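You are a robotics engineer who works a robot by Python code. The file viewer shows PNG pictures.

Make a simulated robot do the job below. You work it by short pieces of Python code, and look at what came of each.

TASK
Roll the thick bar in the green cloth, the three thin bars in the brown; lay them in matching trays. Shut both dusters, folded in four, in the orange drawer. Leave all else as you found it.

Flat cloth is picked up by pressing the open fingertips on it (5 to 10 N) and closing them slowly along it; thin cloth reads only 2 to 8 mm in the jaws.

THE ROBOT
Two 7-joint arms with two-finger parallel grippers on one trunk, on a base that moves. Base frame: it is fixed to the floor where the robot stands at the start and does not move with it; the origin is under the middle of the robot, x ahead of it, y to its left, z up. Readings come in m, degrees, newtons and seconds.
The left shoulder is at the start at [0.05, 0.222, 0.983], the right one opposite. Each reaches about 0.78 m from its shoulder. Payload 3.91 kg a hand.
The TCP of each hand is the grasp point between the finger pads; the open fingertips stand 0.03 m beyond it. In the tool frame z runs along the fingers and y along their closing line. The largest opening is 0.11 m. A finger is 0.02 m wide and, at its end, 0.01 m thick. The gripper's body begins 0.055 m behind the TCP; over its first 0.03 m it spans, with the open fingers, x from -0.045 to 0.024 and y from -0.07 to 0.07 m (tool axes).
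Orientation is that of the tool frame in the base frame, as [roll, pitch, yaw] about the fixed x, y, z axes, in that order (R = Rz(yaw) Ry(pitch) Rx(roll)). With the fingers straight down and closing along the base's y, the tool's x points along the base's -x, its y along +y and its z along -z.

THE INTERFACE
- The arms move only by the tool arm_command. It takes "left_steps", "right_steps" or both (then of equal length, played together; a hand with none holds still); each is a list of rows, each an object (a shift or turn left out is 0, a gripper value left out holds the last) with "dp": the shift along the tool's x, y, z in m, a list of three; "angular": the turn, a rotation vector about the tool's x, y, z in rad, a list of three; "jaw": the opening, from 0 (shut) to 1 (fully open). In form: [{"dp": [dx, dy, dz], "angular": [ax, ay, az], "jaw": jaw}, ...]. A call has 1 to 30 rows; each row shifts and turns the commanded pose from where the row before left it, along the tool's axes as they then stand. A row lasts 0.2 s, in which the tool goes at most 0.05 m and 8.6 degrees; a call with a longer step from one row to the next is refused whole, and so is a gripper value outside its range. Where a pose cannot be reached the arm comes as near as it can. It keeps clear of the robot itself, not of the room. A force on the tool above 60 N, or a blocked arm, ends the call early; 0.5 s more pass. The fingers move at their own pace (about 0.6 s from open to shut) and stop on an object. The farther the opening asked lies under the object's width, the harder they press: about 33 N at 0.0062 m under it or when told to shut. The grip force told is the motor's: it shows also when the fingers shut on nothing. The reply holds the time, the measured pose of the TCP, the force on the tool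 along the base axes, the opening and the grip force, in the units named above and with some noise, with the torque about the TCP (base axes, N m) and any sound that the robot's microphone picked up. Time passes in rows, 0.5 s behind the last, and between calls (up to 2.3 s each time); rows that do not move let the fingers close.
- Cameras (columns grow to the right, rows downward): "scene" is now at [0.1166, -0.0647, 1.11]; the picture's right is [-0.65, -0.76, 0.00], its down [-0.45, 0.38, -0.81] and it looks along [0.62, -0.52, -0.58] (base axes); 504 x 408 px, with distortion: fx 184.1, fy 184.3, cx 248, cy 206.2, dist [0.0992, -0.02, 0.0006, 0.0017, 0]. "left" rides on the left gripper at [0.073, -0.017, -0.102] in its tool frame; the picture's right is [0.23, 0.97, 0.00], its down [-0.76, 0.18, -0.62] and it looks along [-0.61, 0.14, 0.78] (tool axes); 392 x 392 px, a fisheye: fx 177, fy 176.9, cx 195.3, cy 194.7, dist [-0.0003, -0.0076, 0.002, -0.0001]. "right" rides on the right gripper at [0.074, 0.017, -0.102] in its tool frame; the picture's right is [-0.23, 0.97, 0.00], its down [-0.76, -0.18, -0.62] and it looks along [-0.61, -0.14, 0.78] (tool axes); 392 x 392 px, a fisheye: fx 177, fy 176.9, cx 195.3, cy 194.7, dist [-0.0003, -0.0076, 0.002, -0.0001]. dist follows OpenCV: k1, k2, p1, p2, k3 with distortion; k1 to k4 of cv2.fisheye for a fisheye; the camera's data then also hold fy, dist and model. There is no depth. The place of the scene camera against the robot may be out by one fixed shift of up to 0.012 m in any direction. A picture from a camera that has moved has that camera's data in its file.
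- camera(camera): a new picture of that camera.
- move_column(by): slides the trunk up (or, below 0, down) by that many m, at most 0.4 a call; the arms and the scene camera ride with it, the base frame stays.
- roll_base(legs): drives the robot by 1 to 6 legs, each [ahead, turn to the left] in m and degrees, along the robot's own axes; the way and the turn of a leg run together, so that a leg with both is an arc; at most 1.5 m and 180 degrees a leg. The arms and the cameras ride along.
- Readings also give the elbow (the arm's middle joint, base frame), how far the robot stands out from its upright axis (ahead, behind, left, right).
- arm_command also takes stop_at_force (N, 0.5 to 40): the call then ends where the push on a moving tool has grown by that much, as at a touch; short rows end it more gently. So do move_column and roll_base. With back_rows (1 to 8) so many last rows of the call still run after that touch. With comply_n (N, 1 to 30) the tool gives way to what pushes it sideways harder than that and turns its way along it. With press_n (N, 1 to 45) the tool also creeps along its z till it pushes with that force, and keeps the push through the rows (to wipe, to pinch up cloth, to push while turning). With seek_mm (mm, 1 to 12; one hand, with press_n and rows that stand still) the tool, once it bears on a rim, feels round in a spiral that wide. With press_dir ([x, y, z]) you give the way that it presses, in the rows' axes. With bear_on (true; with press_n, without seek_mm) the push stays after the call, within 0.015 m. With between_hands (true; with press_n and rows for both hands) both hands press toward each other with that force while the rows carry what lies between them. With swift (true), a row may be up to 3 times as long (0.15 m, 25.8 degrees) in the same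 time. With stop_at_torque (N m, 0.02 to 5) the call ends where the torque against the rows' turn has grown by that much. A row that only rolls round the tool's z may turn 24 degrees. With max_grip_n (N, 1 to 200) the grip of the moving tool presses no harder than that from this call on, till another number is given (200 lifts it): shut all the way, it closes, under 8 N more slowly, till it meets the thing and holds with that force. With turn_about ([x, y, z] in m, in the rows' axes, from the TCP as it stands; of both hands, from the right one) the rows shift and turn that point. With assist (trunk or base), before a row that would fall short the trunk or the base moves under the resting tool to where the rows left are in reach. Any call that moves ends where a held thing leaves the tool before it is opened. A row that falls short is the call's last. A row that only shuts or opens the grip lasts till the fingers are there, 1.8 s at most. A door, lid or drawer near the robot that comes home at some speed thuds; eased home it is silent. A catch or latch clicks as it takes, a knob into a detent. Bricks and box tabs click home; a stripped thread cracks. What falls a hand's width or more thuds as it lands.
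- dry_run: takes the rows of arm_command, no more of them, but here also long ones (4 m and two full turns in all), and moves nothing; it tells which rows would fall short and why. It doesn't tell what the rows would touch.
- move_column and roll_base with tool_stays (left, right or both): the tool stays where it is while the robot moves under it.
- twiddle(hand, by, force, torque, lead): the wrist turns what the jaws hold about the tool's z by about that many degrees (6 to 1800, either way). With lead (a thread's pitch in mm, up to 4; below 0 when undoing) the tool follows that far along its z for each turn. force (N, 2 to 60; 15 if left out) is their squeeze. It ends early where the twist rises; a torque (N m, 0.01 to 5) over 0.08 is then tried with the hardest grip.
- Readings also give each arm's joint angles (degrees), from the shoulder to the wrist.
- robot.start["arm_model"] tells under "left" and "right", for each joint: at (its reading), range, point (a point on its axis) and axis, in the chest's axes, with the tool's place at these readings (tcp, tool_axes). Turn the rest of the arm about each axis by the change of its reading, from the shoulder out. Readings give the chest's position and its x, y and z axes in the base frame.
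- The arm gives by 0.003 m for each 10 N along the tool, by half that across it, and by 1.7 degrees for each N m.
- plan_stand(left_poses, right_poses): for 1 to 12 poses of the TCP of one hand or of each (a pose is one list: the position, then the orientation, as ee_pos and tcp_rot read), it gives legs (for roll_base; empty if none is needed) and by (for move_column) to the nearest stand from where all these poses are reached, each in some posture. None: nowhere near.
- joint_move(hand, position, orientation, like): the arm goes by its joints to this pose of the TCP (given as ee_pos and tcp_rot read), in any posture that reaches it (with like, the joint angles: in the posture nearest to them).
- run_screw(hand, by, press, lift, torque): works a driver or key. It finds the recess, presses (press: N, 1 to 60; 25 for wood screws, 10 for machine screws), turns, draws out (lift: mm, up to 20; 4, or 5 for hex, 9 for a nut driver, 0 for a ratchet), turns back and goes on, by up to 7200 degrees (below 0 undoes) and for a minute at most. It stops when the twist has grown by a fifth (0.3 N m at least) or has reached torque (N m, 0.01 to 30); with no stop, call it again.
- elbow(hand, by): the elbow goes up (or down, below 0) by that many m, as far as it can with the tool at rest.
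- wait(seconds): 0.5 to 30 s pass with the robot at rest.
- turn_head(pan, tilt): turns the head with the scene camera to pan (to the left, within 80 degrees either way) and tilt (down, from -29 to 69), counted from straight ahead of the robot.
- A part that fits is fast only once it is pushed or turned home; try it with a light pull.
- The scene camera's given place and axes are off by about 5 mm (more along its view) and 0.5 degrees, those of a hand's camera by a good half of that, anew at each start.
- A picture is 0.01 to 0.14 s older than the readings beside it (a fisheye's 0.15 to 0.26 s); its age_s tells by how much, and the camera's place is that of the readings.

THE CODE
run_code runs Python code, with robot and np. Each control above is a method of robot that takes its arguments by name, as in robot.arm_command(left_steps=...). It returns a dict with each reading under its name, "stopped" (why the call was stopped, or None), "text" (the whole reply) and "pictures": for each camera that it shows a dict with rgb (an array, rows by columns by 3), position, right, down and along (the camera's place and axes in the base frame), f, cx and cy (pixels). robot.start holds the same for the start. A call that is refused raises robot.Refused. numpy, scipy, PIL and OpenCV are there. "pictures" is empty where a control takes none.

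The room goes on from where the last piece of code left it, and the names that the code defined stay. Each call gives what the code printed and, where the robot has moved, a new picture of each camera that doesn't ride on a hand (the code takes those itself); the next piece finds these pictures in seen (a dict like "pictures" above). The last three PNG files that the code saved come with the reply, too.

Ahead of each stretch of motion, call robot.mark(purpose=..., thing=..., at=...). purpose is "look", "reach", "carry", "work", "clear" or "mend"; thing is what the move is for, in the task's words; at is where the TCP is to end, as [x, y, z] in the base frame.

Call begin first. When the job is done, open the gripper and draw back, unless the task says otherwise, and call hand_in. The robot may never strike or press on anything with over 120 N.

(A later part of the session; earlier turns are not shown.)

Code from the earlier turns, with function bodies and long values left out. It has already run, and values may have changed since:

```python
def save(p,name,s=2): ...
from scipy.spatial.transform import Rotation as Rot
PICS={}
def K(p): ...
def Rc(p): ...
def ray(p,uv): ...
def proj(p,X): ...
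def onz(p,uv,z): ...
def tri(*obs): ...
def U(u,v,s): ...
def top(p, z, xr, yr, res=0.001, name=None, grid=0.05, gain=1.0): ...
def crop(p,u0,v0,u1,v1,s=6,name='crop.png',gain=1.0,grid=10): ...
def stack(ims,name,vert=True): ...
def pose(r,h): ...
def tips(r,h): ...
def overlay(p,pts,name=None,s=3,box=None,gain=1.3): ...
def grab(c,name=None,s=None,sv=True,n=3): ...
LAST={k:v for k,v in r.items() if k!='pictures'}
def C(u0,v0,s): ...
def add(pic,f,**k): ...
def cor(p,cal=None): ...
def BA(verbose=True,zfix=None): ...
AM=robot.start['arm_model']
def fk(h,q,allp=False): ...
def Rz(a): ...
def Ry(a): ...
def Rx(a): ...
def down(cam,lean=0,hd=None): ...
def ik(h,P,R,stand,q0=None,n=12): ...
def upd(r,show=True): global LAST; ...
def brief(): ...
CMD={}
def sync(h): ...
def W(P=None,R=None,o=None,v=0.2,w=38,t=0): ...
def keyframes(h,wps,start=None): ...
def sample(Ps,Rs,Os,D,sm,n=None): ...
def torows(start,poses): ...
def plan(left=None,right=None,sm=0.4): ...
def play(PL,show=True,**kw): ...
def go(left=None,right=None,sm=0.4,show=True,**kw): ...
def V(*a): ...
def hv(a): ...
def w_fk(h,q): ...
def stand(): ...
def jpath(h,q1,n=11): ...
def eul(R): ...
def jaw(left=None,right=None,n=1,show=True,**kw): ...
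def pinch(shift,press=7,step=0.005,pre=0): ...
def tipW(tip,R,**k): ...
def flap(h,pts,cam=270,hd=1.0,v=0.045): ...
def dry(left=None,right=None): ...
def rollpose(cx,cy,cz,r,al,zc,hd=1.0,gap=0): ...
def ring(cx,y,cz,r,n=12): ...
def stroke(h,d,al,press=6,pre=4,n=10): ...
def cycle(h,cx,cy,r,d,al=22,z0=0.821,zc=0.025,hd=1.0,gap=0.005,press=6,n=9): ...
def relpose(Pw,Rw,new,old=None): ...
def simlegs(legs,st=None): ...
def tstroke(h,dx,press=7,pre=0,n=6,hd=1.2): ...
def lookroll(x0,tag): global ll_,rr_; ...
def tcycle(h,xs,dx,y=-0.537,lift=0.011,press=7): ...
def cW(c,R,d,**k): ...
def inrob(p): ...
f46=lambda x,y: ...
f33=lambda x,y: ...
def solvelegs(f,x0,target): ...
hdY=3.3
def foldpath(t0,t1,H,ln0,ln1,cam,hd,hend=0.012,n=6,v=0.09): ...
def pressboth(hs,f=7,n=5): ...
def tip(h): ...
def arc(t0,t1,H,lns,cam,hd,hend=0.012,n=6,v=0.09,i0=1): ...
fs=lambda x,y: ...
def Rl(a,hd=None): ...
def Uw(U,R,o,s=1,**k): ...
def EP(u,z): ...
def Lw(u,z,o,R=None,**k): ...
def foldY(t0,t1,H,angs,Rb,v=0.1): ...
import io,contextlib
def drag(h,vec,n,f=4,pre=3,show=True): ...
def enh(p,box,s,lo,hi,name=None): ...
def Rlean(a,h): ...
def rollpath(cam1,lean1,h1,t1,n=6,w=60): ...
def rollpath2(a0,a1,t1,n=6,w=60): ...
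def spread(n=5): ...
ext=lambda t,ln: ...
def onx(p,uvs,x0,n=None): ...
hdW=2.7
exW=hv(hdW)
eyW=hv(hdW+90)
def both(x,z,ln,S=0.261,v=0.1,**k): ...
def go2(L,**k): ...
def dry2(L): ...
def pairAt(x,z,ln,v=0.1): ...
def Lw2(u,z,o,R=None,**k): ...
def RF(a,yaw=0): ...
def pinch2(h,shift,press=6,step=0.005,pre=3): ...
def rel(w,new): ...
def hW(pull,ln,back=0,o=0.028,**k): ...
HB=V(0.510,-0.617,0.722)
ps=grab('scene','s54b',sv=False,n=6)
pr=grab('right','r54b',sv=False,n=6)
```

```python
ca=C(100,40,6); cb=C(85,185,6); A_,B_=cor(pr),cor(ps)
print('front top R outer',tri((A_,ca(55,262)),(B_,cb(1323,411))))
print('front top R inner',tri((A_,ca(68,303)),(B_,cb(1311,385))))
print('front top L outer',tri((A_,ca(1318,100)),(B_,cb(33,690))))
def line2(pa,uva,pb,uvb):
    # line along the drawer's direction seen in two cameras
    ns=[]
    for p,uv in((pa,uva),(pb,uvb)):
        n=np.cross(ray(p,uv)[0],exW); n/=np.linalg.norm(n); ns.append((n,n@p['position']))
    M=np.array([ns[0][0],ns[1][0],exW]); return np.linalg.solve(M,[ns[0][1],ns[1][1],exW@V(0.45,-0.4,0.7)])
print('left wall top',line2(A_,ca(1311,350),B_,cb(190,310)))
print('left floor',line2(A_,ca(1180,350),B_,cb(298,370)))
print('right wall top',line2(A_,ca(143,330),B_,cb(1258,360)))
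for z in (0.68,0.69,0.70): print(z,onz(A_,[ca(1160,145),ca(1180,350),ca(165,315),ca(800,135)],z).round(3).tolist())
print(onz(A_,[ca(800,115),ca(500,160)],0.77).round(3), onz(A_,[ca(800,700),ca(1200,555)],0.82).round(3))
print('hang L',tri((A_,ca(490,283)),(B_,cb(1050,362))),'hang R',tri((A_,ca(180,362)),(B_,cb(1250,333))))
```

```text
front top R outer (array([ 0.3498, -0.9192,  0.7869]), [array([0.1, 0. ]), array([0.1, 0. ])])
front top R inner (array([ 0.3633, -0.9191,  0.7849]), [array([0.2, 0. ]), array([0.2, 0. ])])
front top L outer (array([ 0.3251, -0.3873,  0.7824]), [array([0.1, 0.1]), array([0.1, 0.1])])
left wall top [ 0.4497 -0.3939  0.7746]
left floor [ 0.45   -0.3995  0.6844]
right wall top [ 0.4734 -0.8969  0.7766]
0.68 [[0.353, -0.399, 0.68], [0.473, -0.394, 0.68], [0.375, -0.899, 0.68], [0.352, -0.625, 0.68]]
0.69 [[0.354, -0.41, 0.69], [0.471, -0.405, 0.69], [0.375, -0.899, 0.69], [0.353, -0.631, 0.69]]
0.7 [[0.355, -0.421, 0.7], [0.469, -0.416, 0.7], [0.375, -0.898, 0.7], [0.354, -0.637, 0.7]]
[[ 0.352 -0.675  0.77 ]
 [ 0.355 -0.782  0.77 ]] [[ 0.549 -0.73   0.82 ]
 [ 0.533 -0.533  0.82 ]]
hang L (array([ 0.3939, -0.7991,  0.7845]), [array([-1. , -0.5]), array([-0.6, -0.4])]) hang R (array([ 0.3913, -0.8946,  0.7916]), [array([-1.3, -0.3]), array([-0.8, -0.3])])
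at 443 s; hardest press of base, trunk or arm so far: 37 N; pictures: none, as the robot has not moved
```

```python
tr=tip('right'); print(tr,B_['position'],A_['position'])
for uv in [(1050,362),(1250,333),(1180,100),(1035,160)]:
    d=ray(B_,cb(*uv))[0]; t=(tr-B_['position'])@d; X=B_['position']+t*d; print(uv,X.round(3),np.linalg.norm(X-tr).round(3),onz(B_,[cb(*uv)],0.85).round(3))
stack([enh(ps,(240,140,320,260),8,20,140),enh(pr,(105,70,225,190),8,40,220)],'a.png',False)
```

```text
[ 0.458  -0.8436  0.9819] [ 0.1668 -0.733   1.2739] [ 0.3856 -0.8734  1.1172]
(1050, 362) [ 0.332 -0.782  0.915] 0.155 [[ 0.362 -0.791  0.85 ]]
(1250, 333) [ 0.328 -0.852  0.925] 0.142 [[ 0.363 -0.877  0.85 ]]
(1180, 100) [ 0.414 -0.846  0.949] 0.055 [[ 0.489 -0.881  0.85 ]]
(1035, 160) [ 0.405 -0.79   0.935] 0.089 [[ 0.464 -0.804  0.85 ]]
at 443 s; hardest press of base, trunk or arm so far: 37 N; pictures: a.png
```

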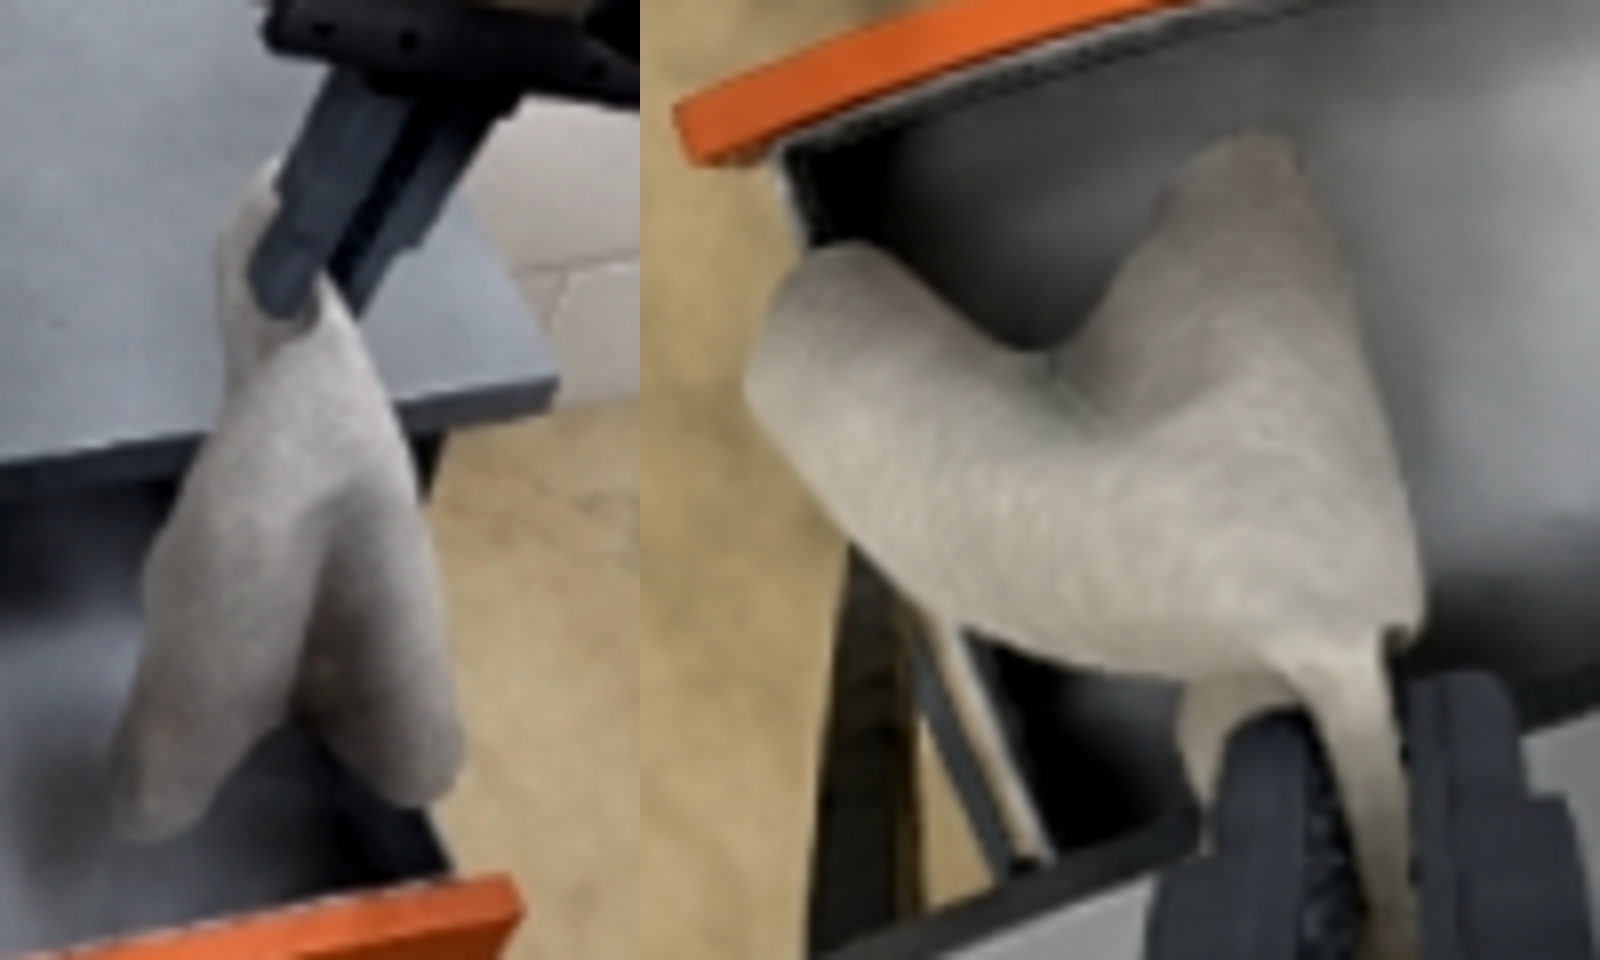

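```python
robot.mark(purpose='clear',thing='orange drawer handle',at=[0.44,-0.54,0.92])
wl=[hW(0.217,9,0,0.03,t=0.5),hW(0.217,9,0.05,0.03,v=0.12),tipW(V(0.33,-0.60,0.86),Rl(-15)@down(270,8,hdW),o=0.036),tipW(V(0.45,-0.56,0.89),Rl(-45)@down(270,0,hdW),o=0.036)]
dry(left=wl)
go(left=wl,max_grip_n=200)
pl=grab('left','l55b',n=4)
enh(pl,(120,0,280,130),7,30,190,'a.png')
```

```text
every row is in reach
t 446.0 stopped: None base [0.051, -0.723, 3.2] chest 1.184
  left [0.4488, -0.5386, 0.9118] [-179.3, -45.0, -87.6] F [-1.1, -1.4, -1.5] open 0.0362 grip 0.1 q [83, 61, -108, 105, -54, 42, -72] elb [0.234, -0.237, 1.158]
  right [0.4583, -0.8529, 1.0102] [162.1, -0.5, -177.3] F [3.6, -0.2, -0.9] open 0.0086 grip 31.7 q [95, 54, -95, 115, 102, -73, 59] elb [0.316, -1.16, 1.199]
  >> left joints allow a turn about the tool's z of: [100.0, -270.0]
  >> hardest press of base, trunk or arm so far: 37 N
  >> stops so far: 1
at 446 s; hardest press of base, trunk or arm so far: 37 N; pictures: scene, l55b.png, a.png
```

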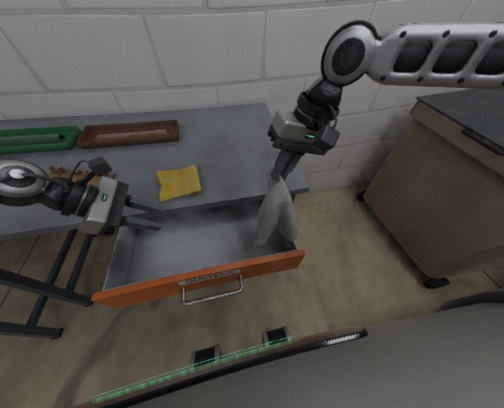

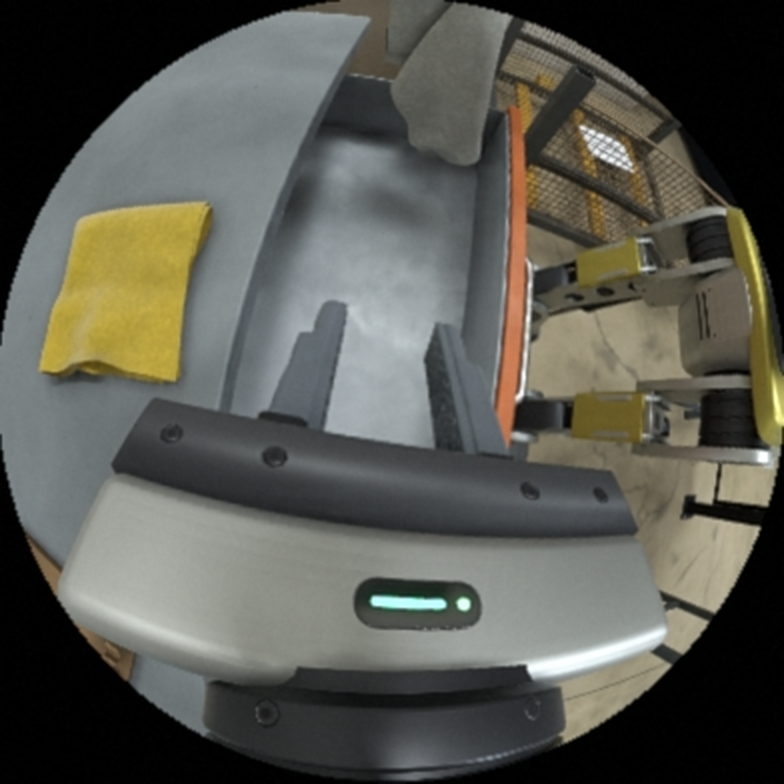

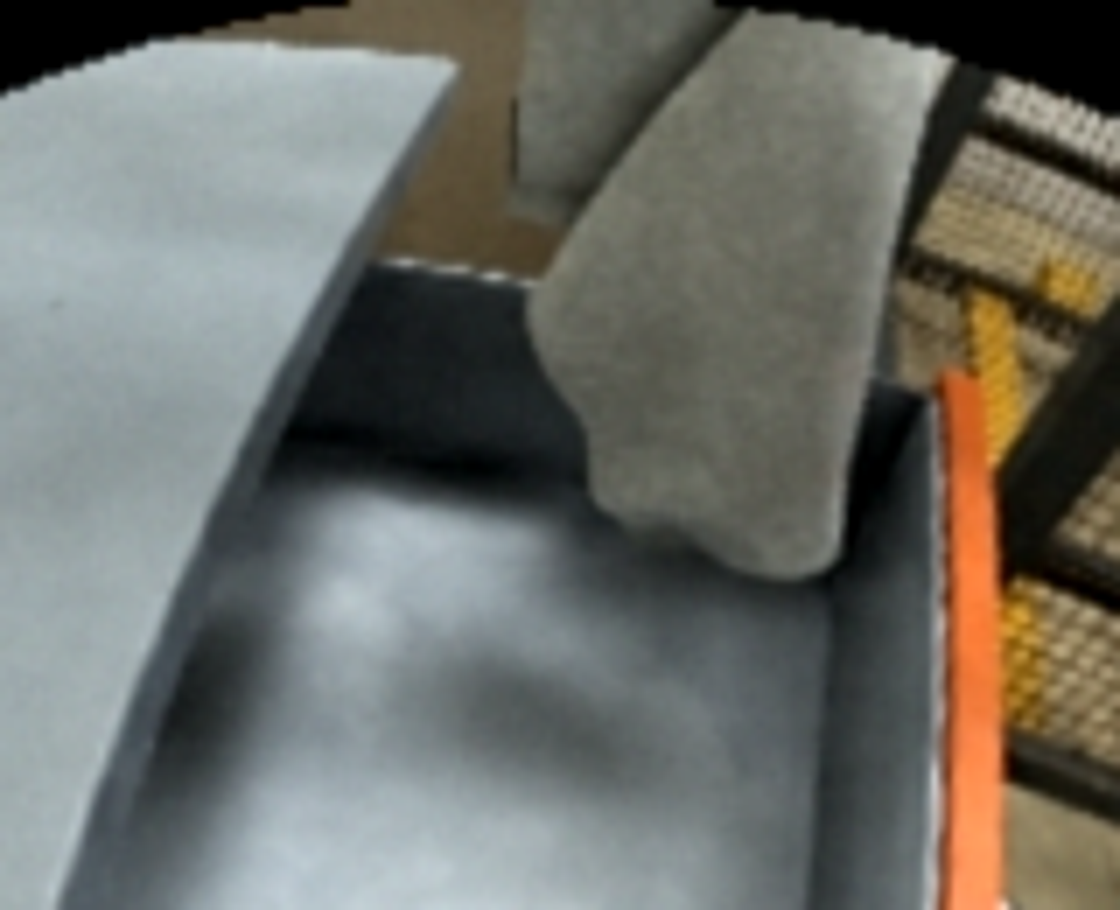

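```python
ps=grab('scene','s55b',sv=False,n=6); pr=grab('right','r55b',sv=False,n=6); pl=grab('left','l55b',sv=False,n=6)
cl=C(120,0,7); L_,B_,A_=cor(pl),cor(ps),cor(pr)
print('low',tri((L_,cl(800,580)),(B_,cb(1050,362))))
for nm,uv in(('corner far',(515,210)),('bulge',(528,315)),('hem',(592,490)),('hem2',(650,545))):
    for y in(-0.80,-0.84,-0.87):
        X=onx(L_,[cl(*uv)],V(0,y,0),V(0,1,0))[0]; print(nm,X.round(3),round(np.linalg.norm(X-tr),3),proj(B_,X)[0].round(1),proj(A_,X)[0].round(1))
stack([enh(pl,(180,0,270,95),9,30,150),enh(ps,(240,140,320,260),7,20,140)],'a.png',False)
p0=PICS['r50b']; crop(p0,100,60,330,230,5,'b.png',1.1,0)
```

```text
low (array([ 0.4   , -0.8021,  0.7661]), [array([-0.5, -0.9]), array([-0.3,  0.7])])
corner far [ 0.501 -0.8    0.869] 0.128 [253.5 197.6] [206.1 152.4]
corner far [ 0.507 -0.84   0.846] 0.145 [266.1 199.7] [179.6 157.5]
corner far [ 0.511 -0.87   0.828] 0.165 [274.8 201.2] [161.8 161.2]
bulge [ 0.493 -0.8    0.836] 0.156 [253.7 206.8] [198.7 141.8]
bulge [ 0.497 -0.84   0.808] 0.178 [265.8 209.6] [174.  145.8]
bulge [ 0.5   -0.87   0.787] 0.202 [274.1 211.5] [157.7 148.9]
hem [ 0.465 -0.8    0.777] 0.209 [254.8 225.1] [186.6 120.9]
hem [ 0.465 -0.84   0.74 ] 0.242 [266.3 229.2] [164.5 123.4]
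hem [ 0.466 -0.87   0.713] 0.271 [274.2 232.1] [150.1 125.4]
hem2 [ 0.444 -0.8    0.761] 0.226 [255.8 233.5] [182.4 110. ]
hem2 [ 0.441 -0.84   0.722] 0.261 [267.4 238.4] [160.6 111.9]
hem2 [ 0.439 -0.87   0.692] 0.291 [275.4 241.7] [146.6 113.6]
at 446 s; hardest press of base, trunk or arm so far: 37 N; pictures: a.png, b.png
```

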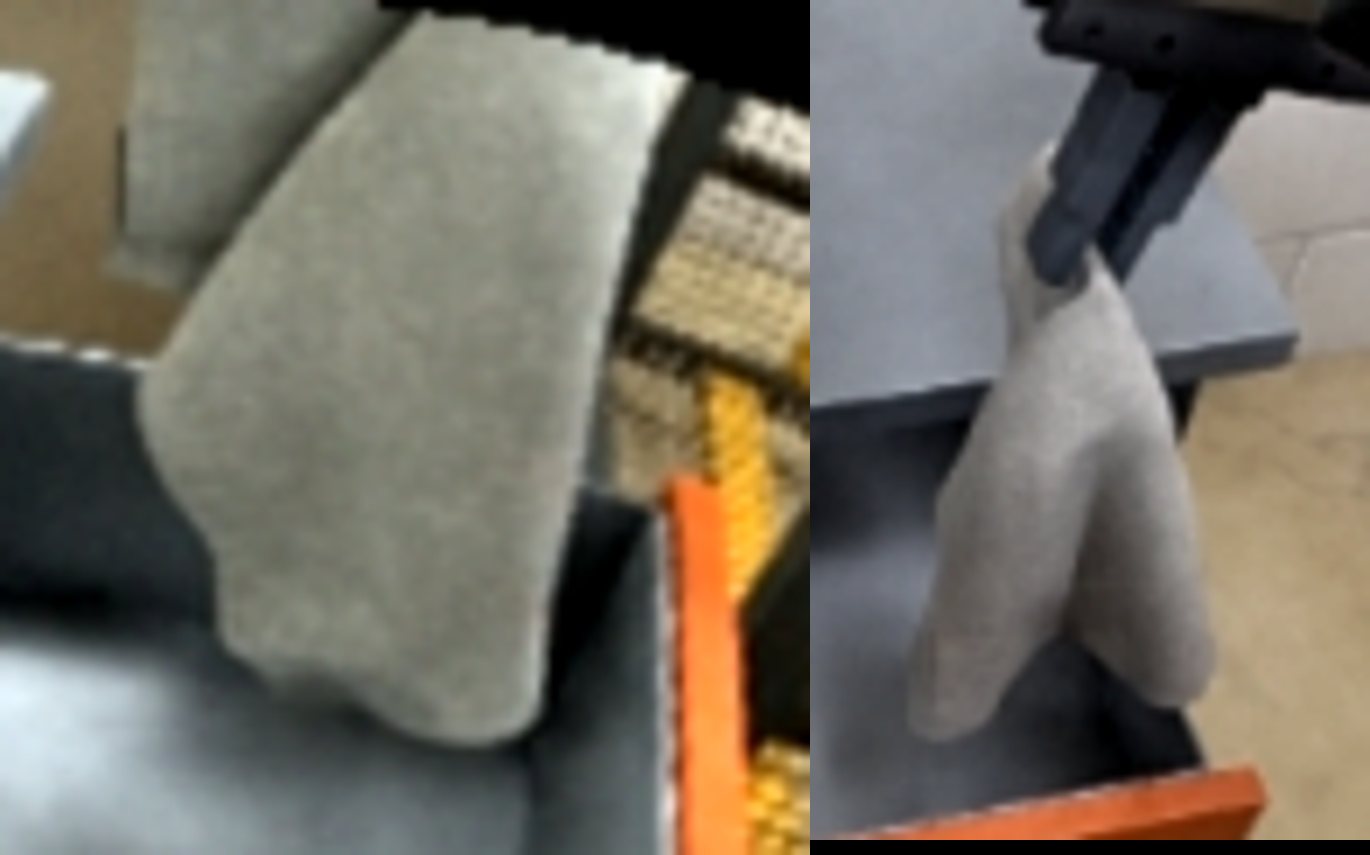

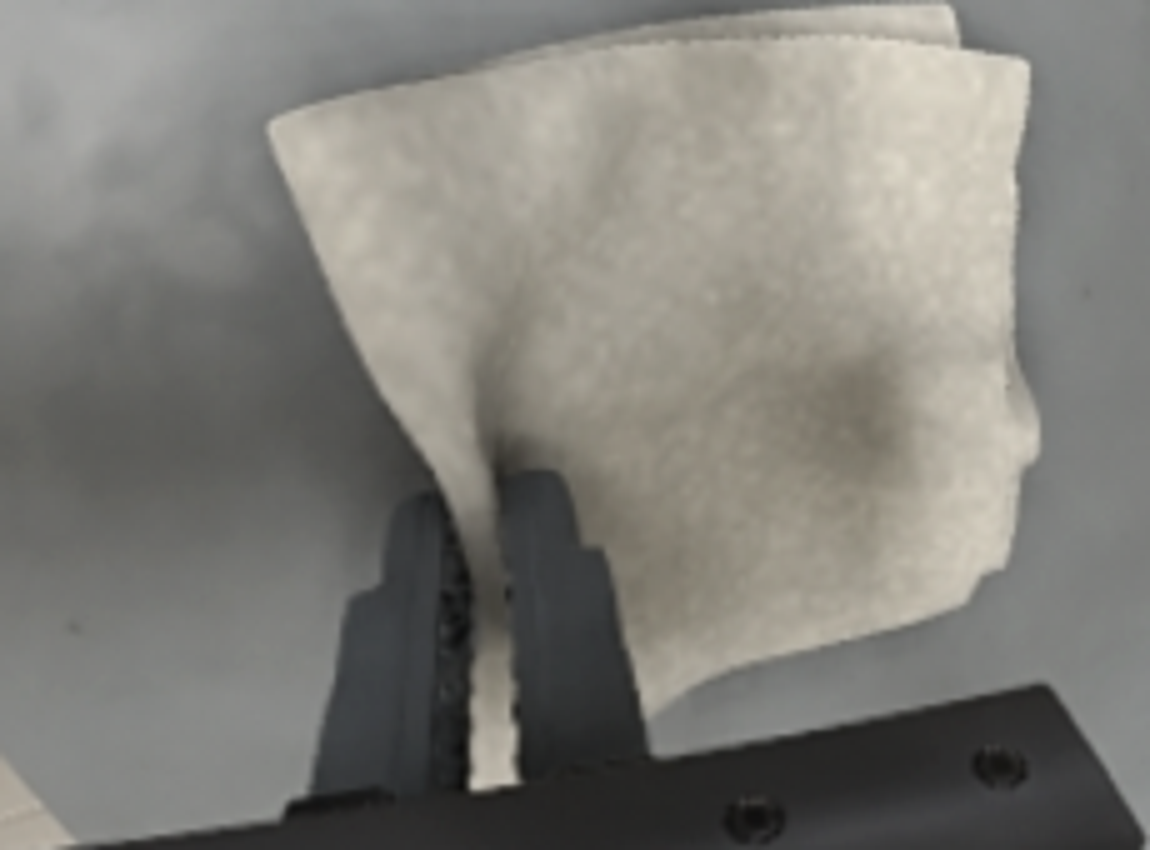

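```python
robot.mark(purpose='mend',thing='orange drawer, shut it to refold the white duster',at=hW(0,38)['P'].tolist())
wl=[tipW(V(0.35,-0.60,0.85),Rl(-18)@down(270,8,hdW),o=0.032),hW(0.215,9,0.05,0.03),hW(0.215,9,0,0.03,v=0.07)]
RC2=down(180,12,hdW)
wr=[tipW(V(0.462,-0.845,1.04),Rl(12)@down(180,4,hdW)),tipW(V(0.47,-0.85,1.085),Rl(8)@down(180,10,hdW)),tipW(V(0.475,-0.85,1.10),Rl(6)@RC2)]
buf=io.StringIO()
with contextlib.redirect_stdout(buf): dry(left=wl,right=wr)
print(buf.getvalue())
if 'every row' in buf.getvalue():
    go(left=wl,right=wr)
    pl=grab('left','l56b',sv=False,n=2); crop(pl,110,40,300,230,4,'a.png',1.3,0)
```

```text
every row is in reach

t 448.4 stopped: stopped in row 10 (left hand): the force on the tool passed its limit at 67 N (the readings are from after the stop); the commanded pose is now the measured one base [0.0521, -0.7215, 3.2] chest 1.1812
  left [0.2986, -0.6203, 0.812] [-166.7, -0.7, -86.2] F [-1.3, 1.9, 6.1] open 0.0386 grip 0.1 q [76, 26, -124, 132, -141, 77, 31] elb [0.347, -0.368, 1.103]
  right [0.4634, -0.8543, 1.1115] [171.8, 9.3, -178.9] F [2.4, -1.6, -0.9] open 0.0086 grip 32.2 q [109, 50, -89, 116, 102, -88, 69] elb [0.323, -1.144, 1.248]
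  >> left joints allow a turn about the tool's z of: [230.0, -190.0]
  >> right joints allow a turn about the tool's z of: [100.0, -240.0]
  >> hardest press of base, trunk or arm so far: 37 N
  >> stops so far: 2, the hardest at 67 N
  >> stopped in row 10 (left hand): the force on the tool passed its limit at 67 N (the readings are from after the stop); the commanded pose is now the measured one
at 449 s; hardest force stop 67 N; hardest press of base, trunk or arm so far: 37 N; pictures: scene, a.png
```

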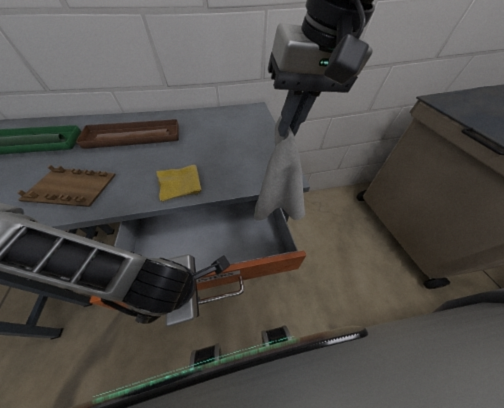

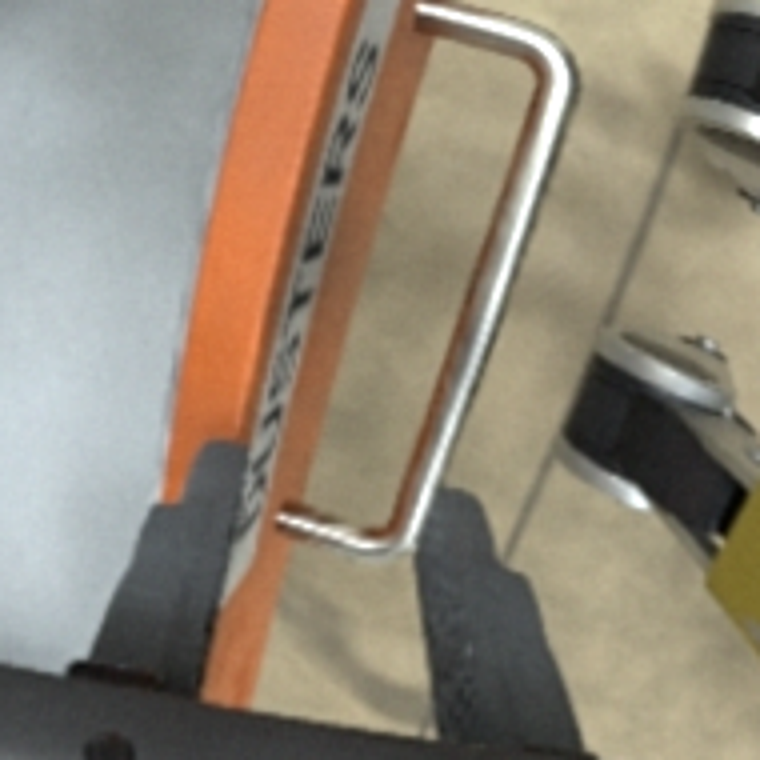

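```python
import inspect
print(brief())
```

```text
t 448.4 stopped: stopped in row 10 (left hand): the force on the tool passed its limit at 67 N (the readings are from after the stop); the commanded pose is now the measured one base [0.0521, -0.7215, 3.2] chest 1.1812
  left [0.2986, -0.6203, 0.812] [-166.7, -0.7, -86.2] F [-1.3, 1.9, 6.1] open 0.0386 grip 0.1 q [76, 26, -124, 132, -141, 77, 31] elb [0.347, -0.368, 1.103]
  right [0.4634, -0.8543, 1.1115] [171.8, 9.3, -178.9] F [2.4, -1.6, -0.9] open 0.0086 grip 32.2 q [109, 50, -89, 116, 102, -88, 69] elb [0.323, -1.144, 1.248]
  >> left joints allow a turn about the tool's z of: [230.0, -190.0]
  >> right joints allow a turn about the tool's z of: [100.0, -240.0]
  >> hardest press of base, trunk or arm so far: 37 N
  >> stops so far: 2, the hardest at 67 N
  >> stopped in row 10 (left hand): the force on the tool passed its limit at 67 N (the readings are from after the stop); the commanded pose is now the measured one
None
at 449 s; hardest press of base, trunk or arm so far: 37 N; pictures: none, as the robot has not moved
```

```python
pl=grab('left','l_a'); ps=grab('scene','s_a'); pr=grab('right','r_a')
```

```text
at 449 s; hardest press of base, trunk or arm so far: 37 N; pictures: l_a.png, s_a.png, r_a.png
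```

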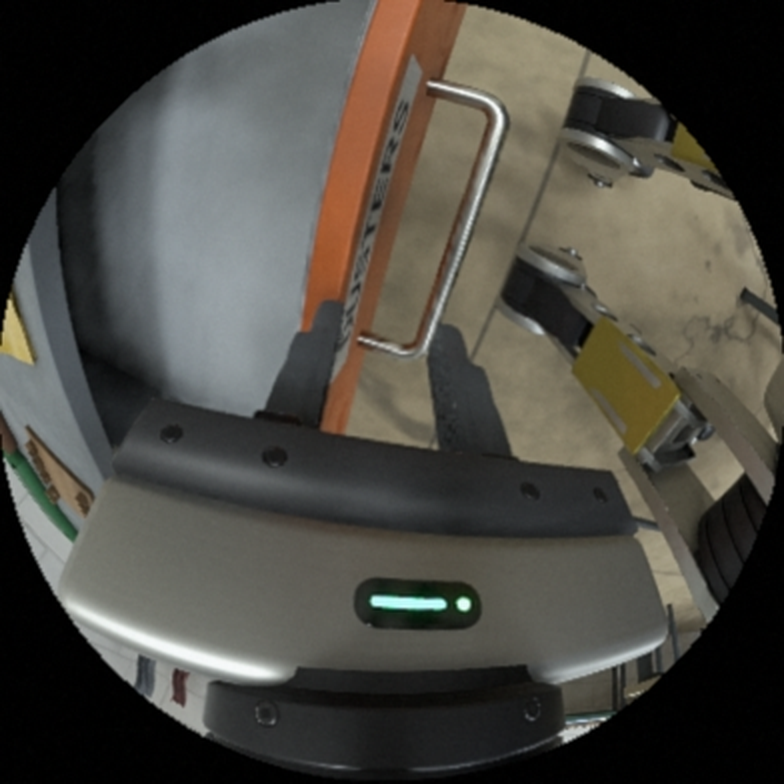

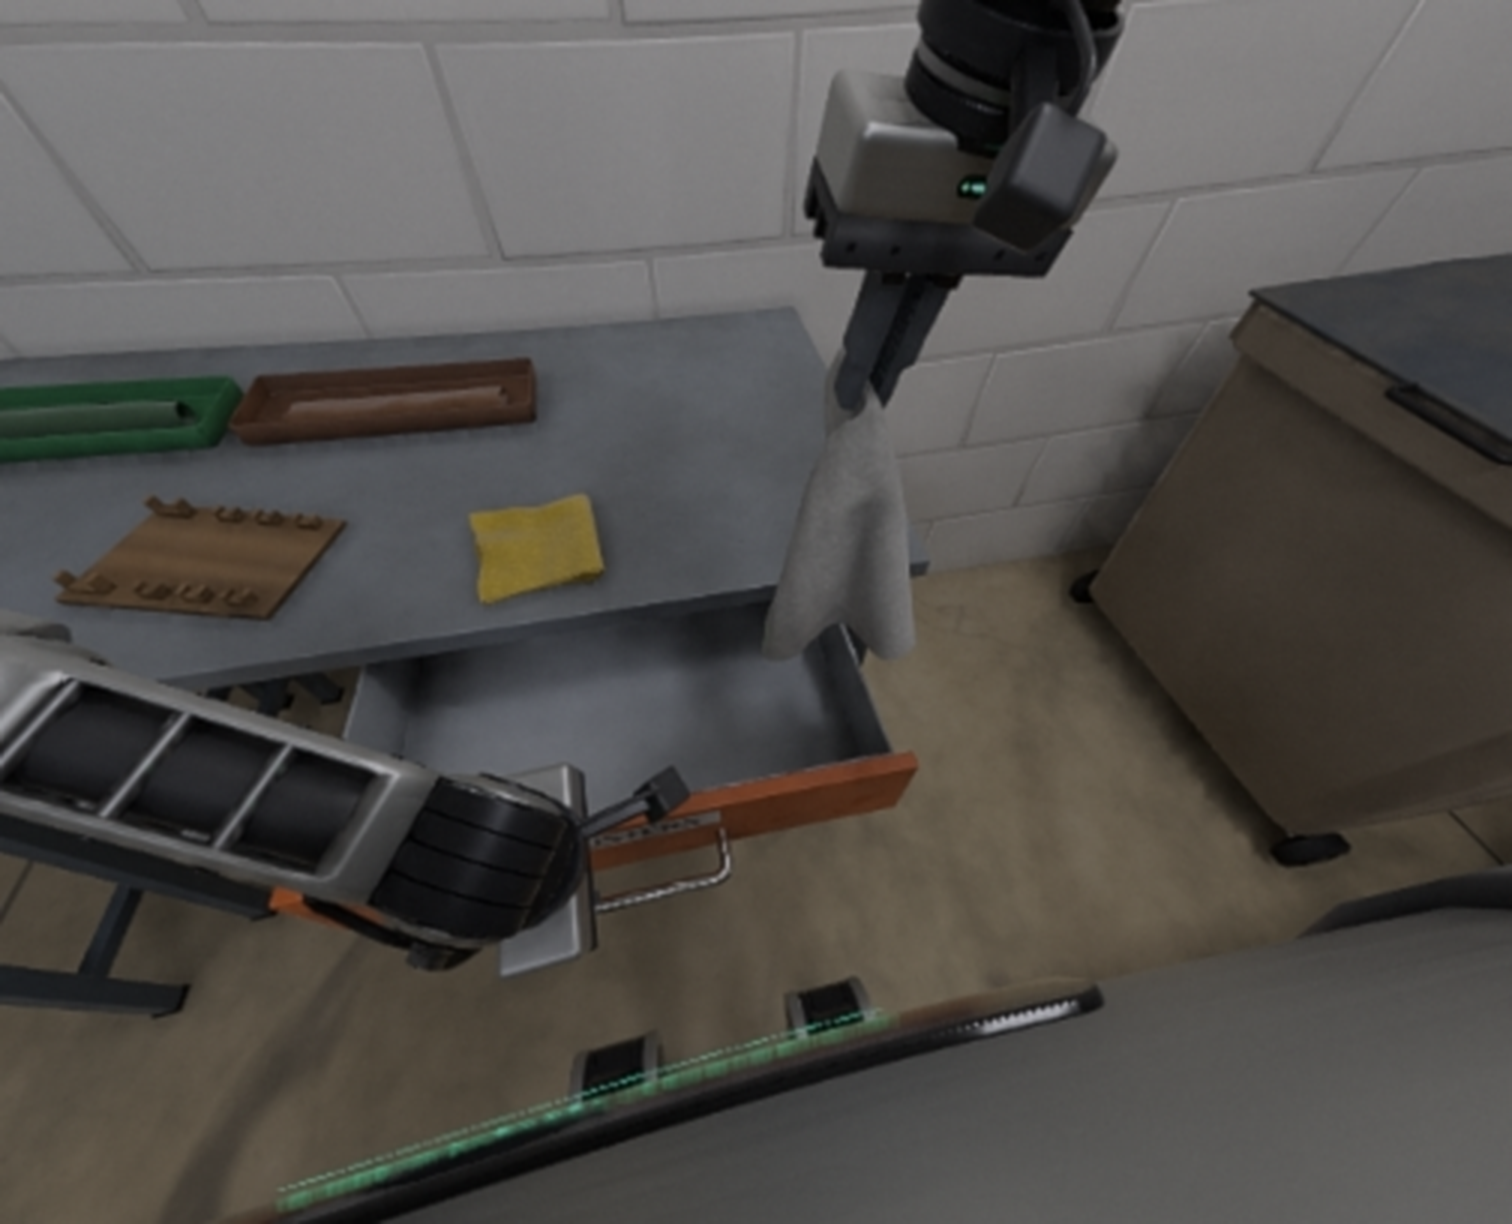

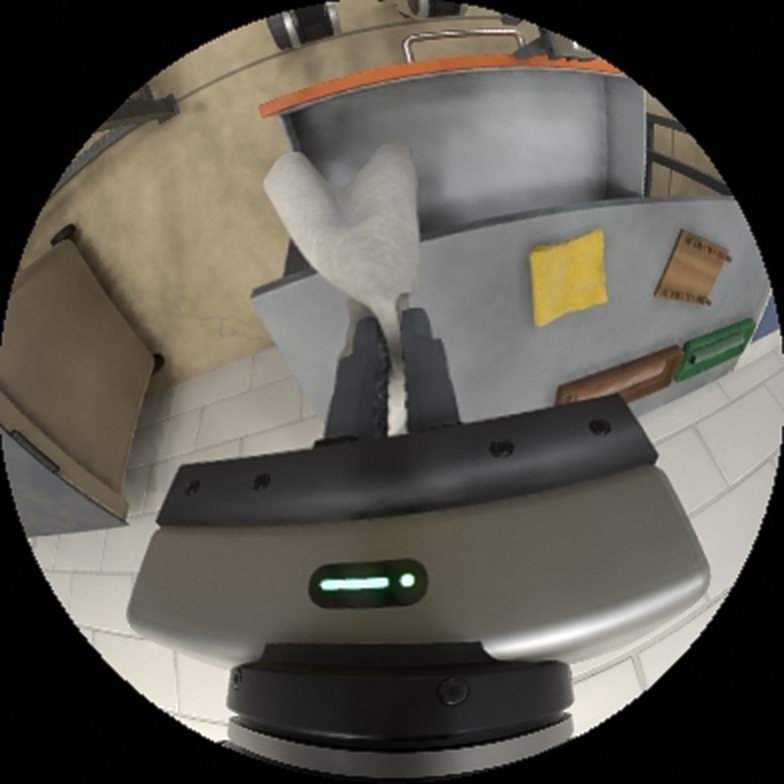

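```python
for pull in (0.205,0.215,0.225):
    pts=[HB-exW*pull+eyW*s for s in (0.045,0,-0.05,-0.1)]
    print(pull,np.round(proj(pl,pts)*2).tolist(), np.round(proj(ps,pts)*3).tolist())
print(onz(pl,[(498/2,120/2),(460/2,240/2),(425/2,345/2)],0.722))
print(onz(ps,[(722/3,872/3),(660/3,893/3),(600/3,907/3)],0.722))
print(hW(0.215,9)['P'],hW(0.215,9,0.05)['P'],CMD['left'][0],CMD['left'][2],tip('left'))
R=CMD['left'][1]; print(R)
print(onz(pl,[(345/2,290/2),(372/2,190/2),(420/2,20/2)],0.785))
```

```text
0.205 [[398.0, 346.0], [419.0, 282.0], [445.0, 200.0], [472.0, 115.0]] [[554.0, 917.0], [607.0, 905.0], [662.0, 891.0], [716.0, 879.0]]
0.215 [[413.0, 351.0], [435.0, 288.0], [463.0, 206.0], [491.0, 121.0]] [[554.0, 931.0], [607.0, 917.0], [664.0, 904.0], [718.0, 891.0]]
0.225 [[428.0, 357.0], [452.0, 293.0], [480.0, 212.0], [509.0, 128.0]] [[554.0, 944.0], [607.0, 930.0], [665.0, 916.0], [720.0, 903.0]]
[[ 0.2967 -0.7293  0.722 ]
 [ 0.2922 -0.6587  0.722 ]
 [ 0.2879 -0.5896  0.722 ]]
[[ 0.3149 -0.7324  0.722 ]
 [ 0.3066 -0.6744  0.722 ]
 [ 0.3044 -0.621   0.722 ]]
[ 0.2927 -0.6272  0.7378] [ 0.2849 -0.6276  0.7872] [ 0.2986 -0.6203  0.812 ] 0.030000000000000002 [ 0.3055 -0.6202  0.7828]
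[[ 0.0663 -0.9709  0.2303]
 [-0.9977 -0.0673  0.0034]
 [ 0.0122 -0.23   -0.9731]]
[[ 0.3306 -0.6341  0.785 ]
 [ 0.3311 -0.677   0.785 ]
 [ 0.3352 -0.7487  0.785 ]]
at 449 s; hardest press of base, trunk or arm so far: 37 N; pictures: none, as the robot has not moved
```

```python
CMD['left'][2]=0.0386
w1=hW(0.222,10,0.058,o=0.030,v=0.05); w2=hW(0.220,9,0,o=0.030,v=0.09)
print(w1['P'],w2['P'])
PL=plan(left=[w1,w2],sm=0.2)
for P,R,o in PL['left']:
    t=P+R[:,2]*0.03; far=t-R[:,1]*(o/2+0.01)
    print(np.round(t,4),round(o,4),np.round(far,4))
```

```text
[ 0.2754 -0.6281  0.7949] [ 0.2877 -0.6275  0.7378]
[ 0.3021 -0.6213  0.7804] 0.0374 [ 0.33   -0.6194  0.7868]
[ 0.2946 -0.6235  0.7751] 0.0348 [ 0.3214 -0.6219  0.7808]
[ 0.2871 -0.6258  0.7699] 0.0322 [ 0.3127 -0.6245  0.7748]
[ 0.2821 -0.6276  0.7621] 0.0302 [ 0.3068 -0.6264  0.7665]
[ 0.2844 -0.6276  0.7471] 0.03 [ 0.309  -0.6265  0.7513]
[ 0.2877 -0.6275  0.7312] 0.03 [ 0.3123 -0.6263  0.7353]
[ 0.2909 -0.6273  0.7155] 0.03 [ 0.3156 -0.6262  0.7194]
[ 0.2924 -0.6273  0.7082] 0.03 [ 0.3171 -0.6261  0.7121]
at 449 s; hardest press of base, trunk or arm so far: 37 N; pictures: none, as the robot has not moved
```

```python
robot.mark(purpose='mend',thing='orange drawer',at=w2['P'].tolist())
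w0=W(CMD['left'][0]+V(-0.016,-0.002,0.002),None,o=0.034,v=0.05)
go(left=[w0,w1,w2],sm=0.2,max_grip_n=20)
pl=grab('left','l_a')
```

```text
t 451.3 stopped: None base [0.0522, -0.7213, 3.2] chest 1.1832
  left [0.2884, -0.6274, 0.7367] [-171.9, -0.4, -87.3] F [1.5, 1.9, -0.4] open 0.0295 grip 0.0 q [67, 22, -128, 118, -143, 67, 27] elb [0.339, -0.385, 1.063]
  right [0.4642, -0.8542, 1.1112] [171.8, 9.2, -178.9] F [1.4, -1.3, -1.8] open 0.0086 grip 31.9 q [108, 50, -89, 116, 102, -88, 69] elb [0.323, -1.144, 1.249]
  >> left joints allow a turn about the tool's z of: [220.0, -190.0]
  >> hardest press of base, trunk or arm so far: 37 N
  >> stops so far: 2, the hardest at 67 N
at 451 s; hardest press of base, trunk or arm so far: 37 N; pictures: scene, l_a.png
```

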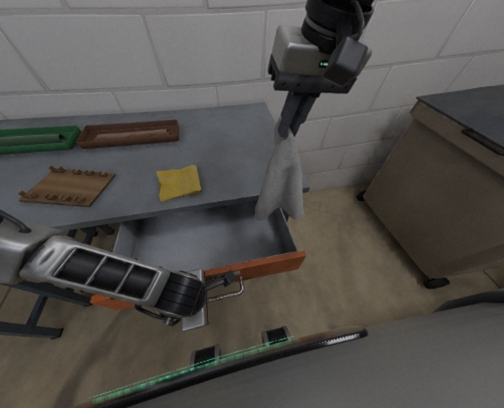

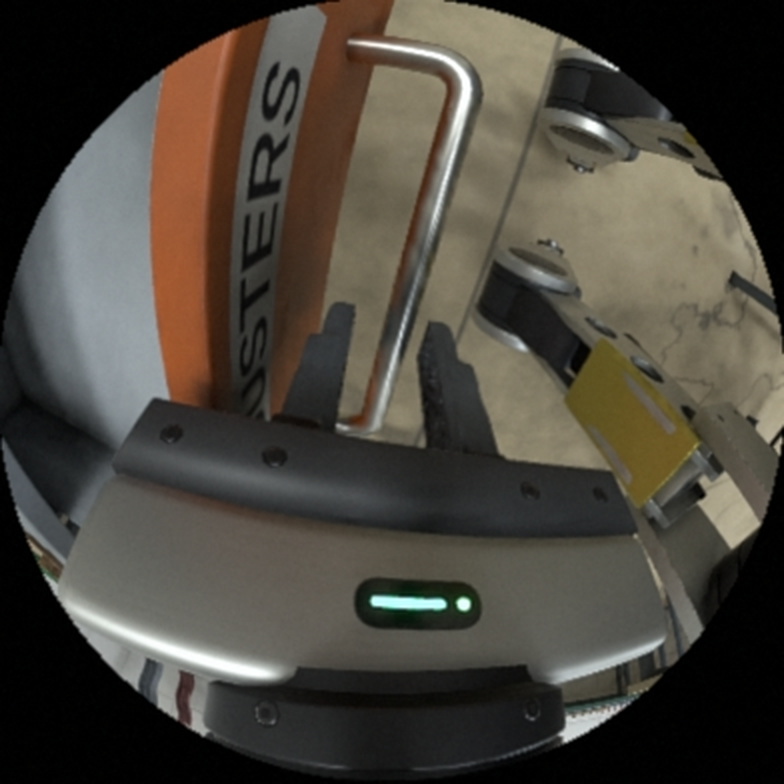

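```python
robot.mark(purpose='mend',thing='orange drawer',at=hW(0.0,38)['P'].tolist())
jaw(left=0,show=False,max_grip_n=20); print(LAST['left_opening'],LAST['left_gripper_force'],LAST['left_wrist_force'])
go(left=[hW(0.13,21,o=0,v=0.14),hW(0.07,31,o=0,v=0.14),hW(0.025,36,o=0,v=0.1),hW(0.008,38,o=0,v=0.04)],sm=0.4)
```

```text
0.0118 19.3 [-1.6, 2.7, -1.9]
t 455.2 stopped: None base [0.0522, -0.7213, 3.2] chest 1.183
  left [0.4927, -0.6178, 0.7311] [-143.1, -0.3, -87.3] F [-2.2, 4.2, 4.7] open 0.0118 grip 19.4 q [69, 18, -126, 92, -161, 59, 26] elb [0.35, -0.405, 1.071]
  right [0.4637, -0.8542, 1.1116] [171.8, 9.2, -178.9] F [2.9, -0.8, -0.8] open 0.0086 grip 31.8 q [108, 50, -89, 116, 102, -88, 69] elb [0.323, -1.144, 1.249]
  >> left joints allow a turn about the tool's z of: [220.0, -150.0]
  >> hardest press of base, trunk or arm so far: 37 N
  >> stops so far: 2, the hardest at 67 N
at 455 s; hardest press of base, trunk or arm so far: 37 N; pictures: scene
```

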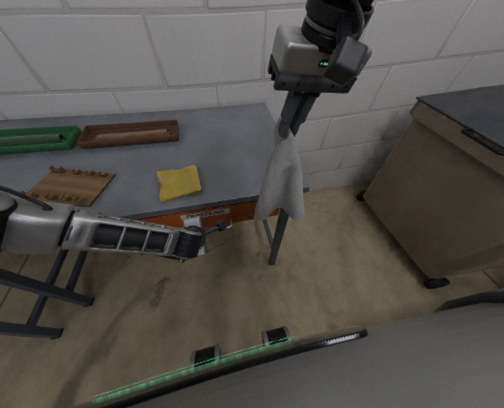

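```python
ps=grab('scene','s_b',sv=False,n=6); pr=grab('right','r_b',sv=False,n=6)
a=crop(ps,235,100,325,235,8,None,1.7); b=crop(pr,120,55,240,190,8,None,1.1)
stack([a,b],'c.png',False)
print(ps['position'],pr['position'],tip('right'))
```

```text
[ 0.1753 -0.732   1.2838] [ 0.3746 -0.8541  1.2021] [ 0.4681 -0.8499  1.0822]
at 455 s; hardest press of base, trunk or arm so far: 37 N; pictures: c.png
```

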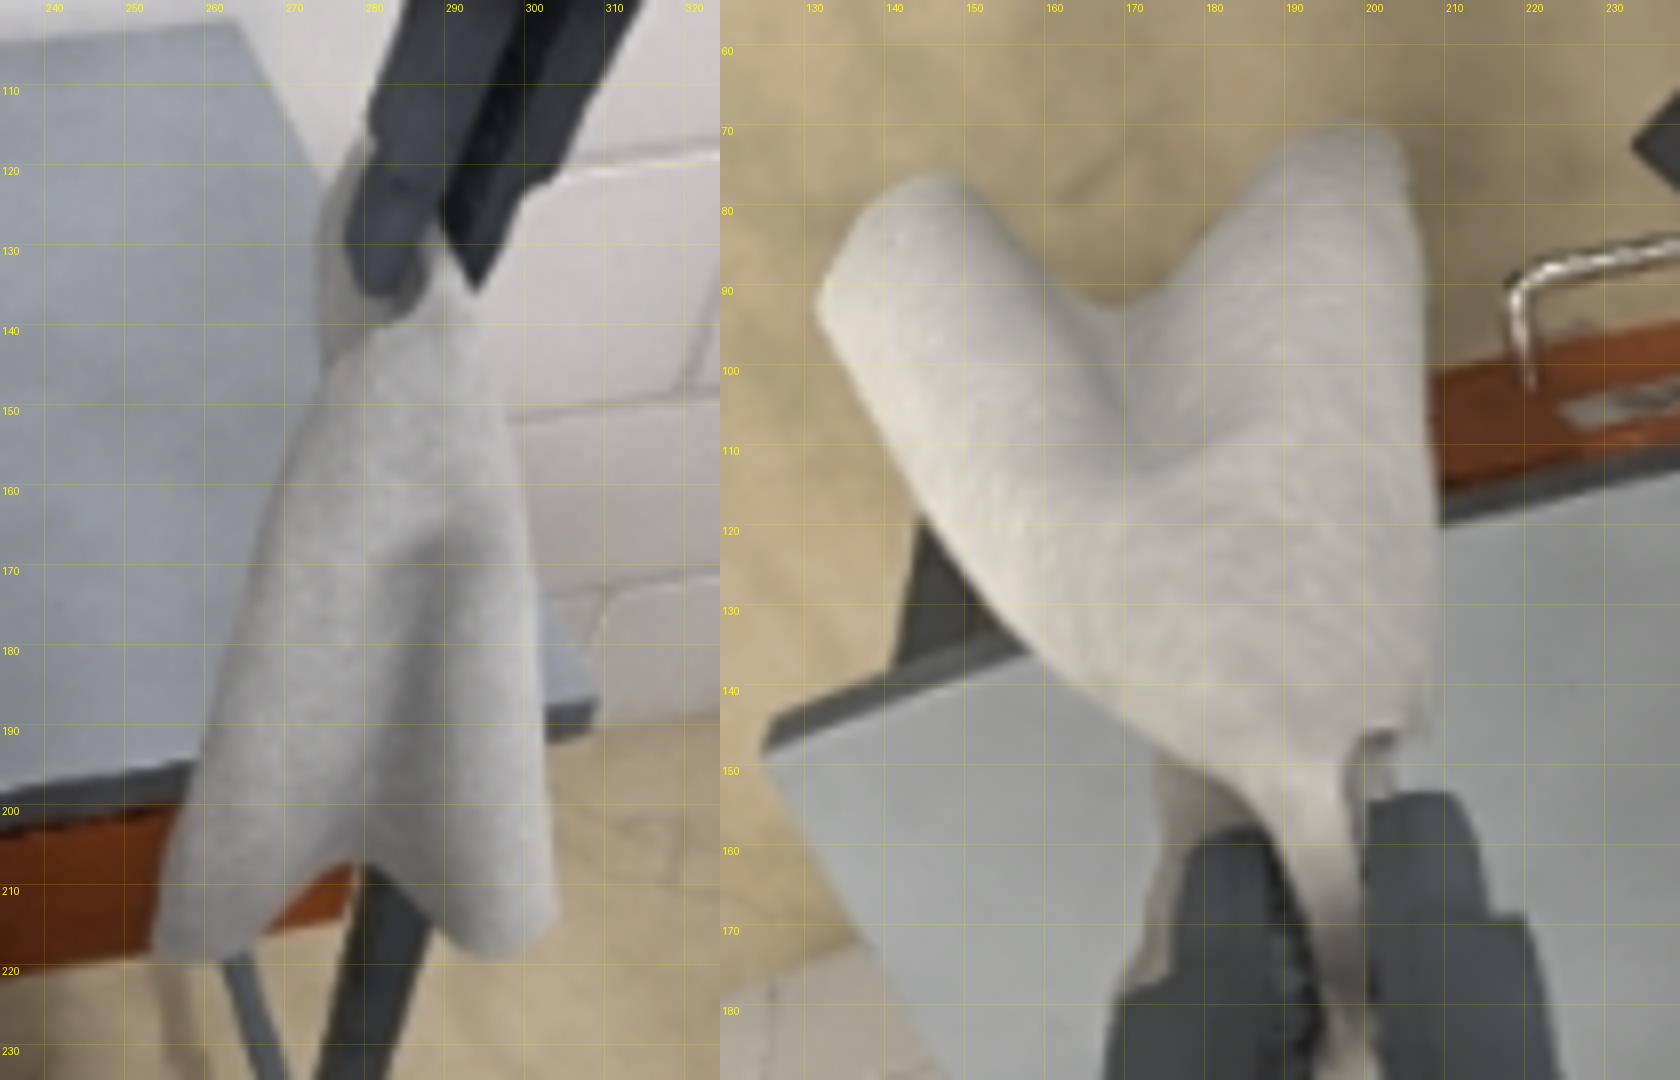

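```python
print(AM['left']['range'],AM['right']['range'],stand(),LAST['stands out'] if 'stands out' in LAST else [ (k,v) for k,v in LAST.items() if 'stand' in k])
NB=simlegs([[0.24,0]]); print(NB)
st=stand(); stN=(st[0]+NB[0]-0.0522,st[1]+NB[1]+0.7213,3.2,st[3])
for yaw in (20,33,45):
  for tp in ((0.73,-0.79,0.99),(0.76,-0.83,0.99)):
    R=Rz(yaw)@Rl(-78)@down(270,0,hdY)
    print('L',yaw,tp,[(q.astype(int).tolist(),e.tolist()) for q,e in ik('left',V(*tp)-R[:,2]*0.03,R,stN,LAST['left_joint angles'],n=2)])
for cam in (290,303,315):
  for ln in (0,15):
    R=down(cam,ln,hdY)
    print('R',cam,ln,[(q.astype(int).tolist(),e.tolist()) for q,e in ik('right',V(0.78,-0.91,1.13)-R[:,2]*0.03,R,stN,LAST['right_joint angles'],n=2)])
```

```text
[[-66.0, 170.0], [-23.0, 147.0], [-147.0, 147.0], [2.0, 144.0], [-164.0, 164.0], [-115.0, 115.0], [-172.0, 172.0]] [[-66.0, 170.0], [-23.0, 147.0], [-147.0, 147.0], [2.0, 144.0], [-164.0, 164.0], [-115.0, 115.0], [-172.0, 172.0]] (0.0518, -0.7214, 3.2, 1.183) [0.48, 0.29, 0.37, 0.5]
[ 0.292 -0.708  3.2  ]
L 20 (0.73, -0.79, 0.99) [([43, 30, -65, 111, -124, 23, -4], [0.51, -0.34, 0.99]), ([32, 24, -52, 111, -120, 33, -17], [0.48, -0.37, 0.95])]
L 20 (0.76, -0.83, 0.99) [([51, 22, -71, 101, -125, 20, 0], [0.55, -0.38, 1.01]), ([40, 18, -58, 101, -120, 29, -15], [0.52, -0.4, 0.97])]
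L 33 (0.73, -0.79, 0.99) [([17, 12, -42, 118, -149, 43, -6], [0.43, -0.43, 0.91])]
L 33 (0.76, -0.83, 0.99) [([25, 7, -47, 107, -152, 39, -2], [0.46, -0.45, 0.92])]
L 45 (0.73, -0.79, 0.99) [([-7, -20, -27, 120, -164, 52, -35], [0.32, -0.59, 0.91])]
L 45 (0.76, -0.83, 0.99) []
R 290 0 [([120, 42, -103, 85, 112, -99, -68], [0.57, -1.1, 1.3]), ([-45, 143, 54, 85, -55, 88, 106], [0.55, -1.08, 1.35])]
R 290 15 [([119, 50, -97, 101, 99, -92, -60], [0.55, -1.13, 1.28]), ([-38, 136, 51, 101, -66, 75, 115], [0.51, -1.11, 1.35])]
R 303 0 [([120, 42, -103, 85, 111, -99, -81], [0.57, -1.1, 1.3]), ([-46, 143, 54, 85, -56, 88, 93], [0.55, -1.08, 1.35])]
R 303 15 [([118, 50, -97, 101, 99, -92, -73], [0.55, -1.13, 1.28]), ([-38, 136, 52, 101, -66, 75, 103], [0.51, -1.11, 1.35])]
R 315 0 [([119, 42, -102, 85, 111, -100, -92], [0.57, -1.1, 1.29]), ([-46, 143, 54, 85, -56, 88, 82], [0.55, -1.08, 1.35])]
R 315 15 [([118, 50, -97, 101, 99, -92, -85], [0.55, -1.13, 1.28]), ([-39, 136, 52, 101, -66, 75, 91], [0.52, -1.11, 1.35])]
at 455 s; hardest press of base, trunk or arm so far: 37 N; pictures: none, as the robot has not moved
```

```python
RLp=Rz(18)@Rl(-76)@down(270,0,hdY); RRp=down(288,0,hdY)
tR=V(0.76,-0.90,1.135); d_=hv(111) if callable(hv) else None
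print(d_)
tL=tR+V(np.cos(np.radians(111)),np.sin(np.radians(111)),0)*0.14; tL[2]=0.995
wl=rel(tipW(tL,RLp,o=0.04,v=0.2,w=42),NB); wr=rel(tipW(tR,RRp,v=0.1,w=38),NB)
Rm=Rot.from_matrix([down(270,38,hdW),wl['R']])
from scipy.spatial.transform import Slerp
Rmid=Slerp([0,1],Rm)(0.35).as_matrix()
L=[hW(0.008,38,0.055,o=0.03,v=0.12),tipW(V(0.44,-0.67,0.88),Rmid,v=0.2,w=42),wl]
dry(left=L,right=[wr])
print(wl['P'],wr['P'])
```

```text
[-0.3584  0.9336  0.    ]
every row is in reach
[ 0.4595 -0.7555  1.0023] [ 0.5202 -0.9133  1.165 ]
at 455 s; hardest press of base, trunk or arm so far: 37 N; pictures: scene
```

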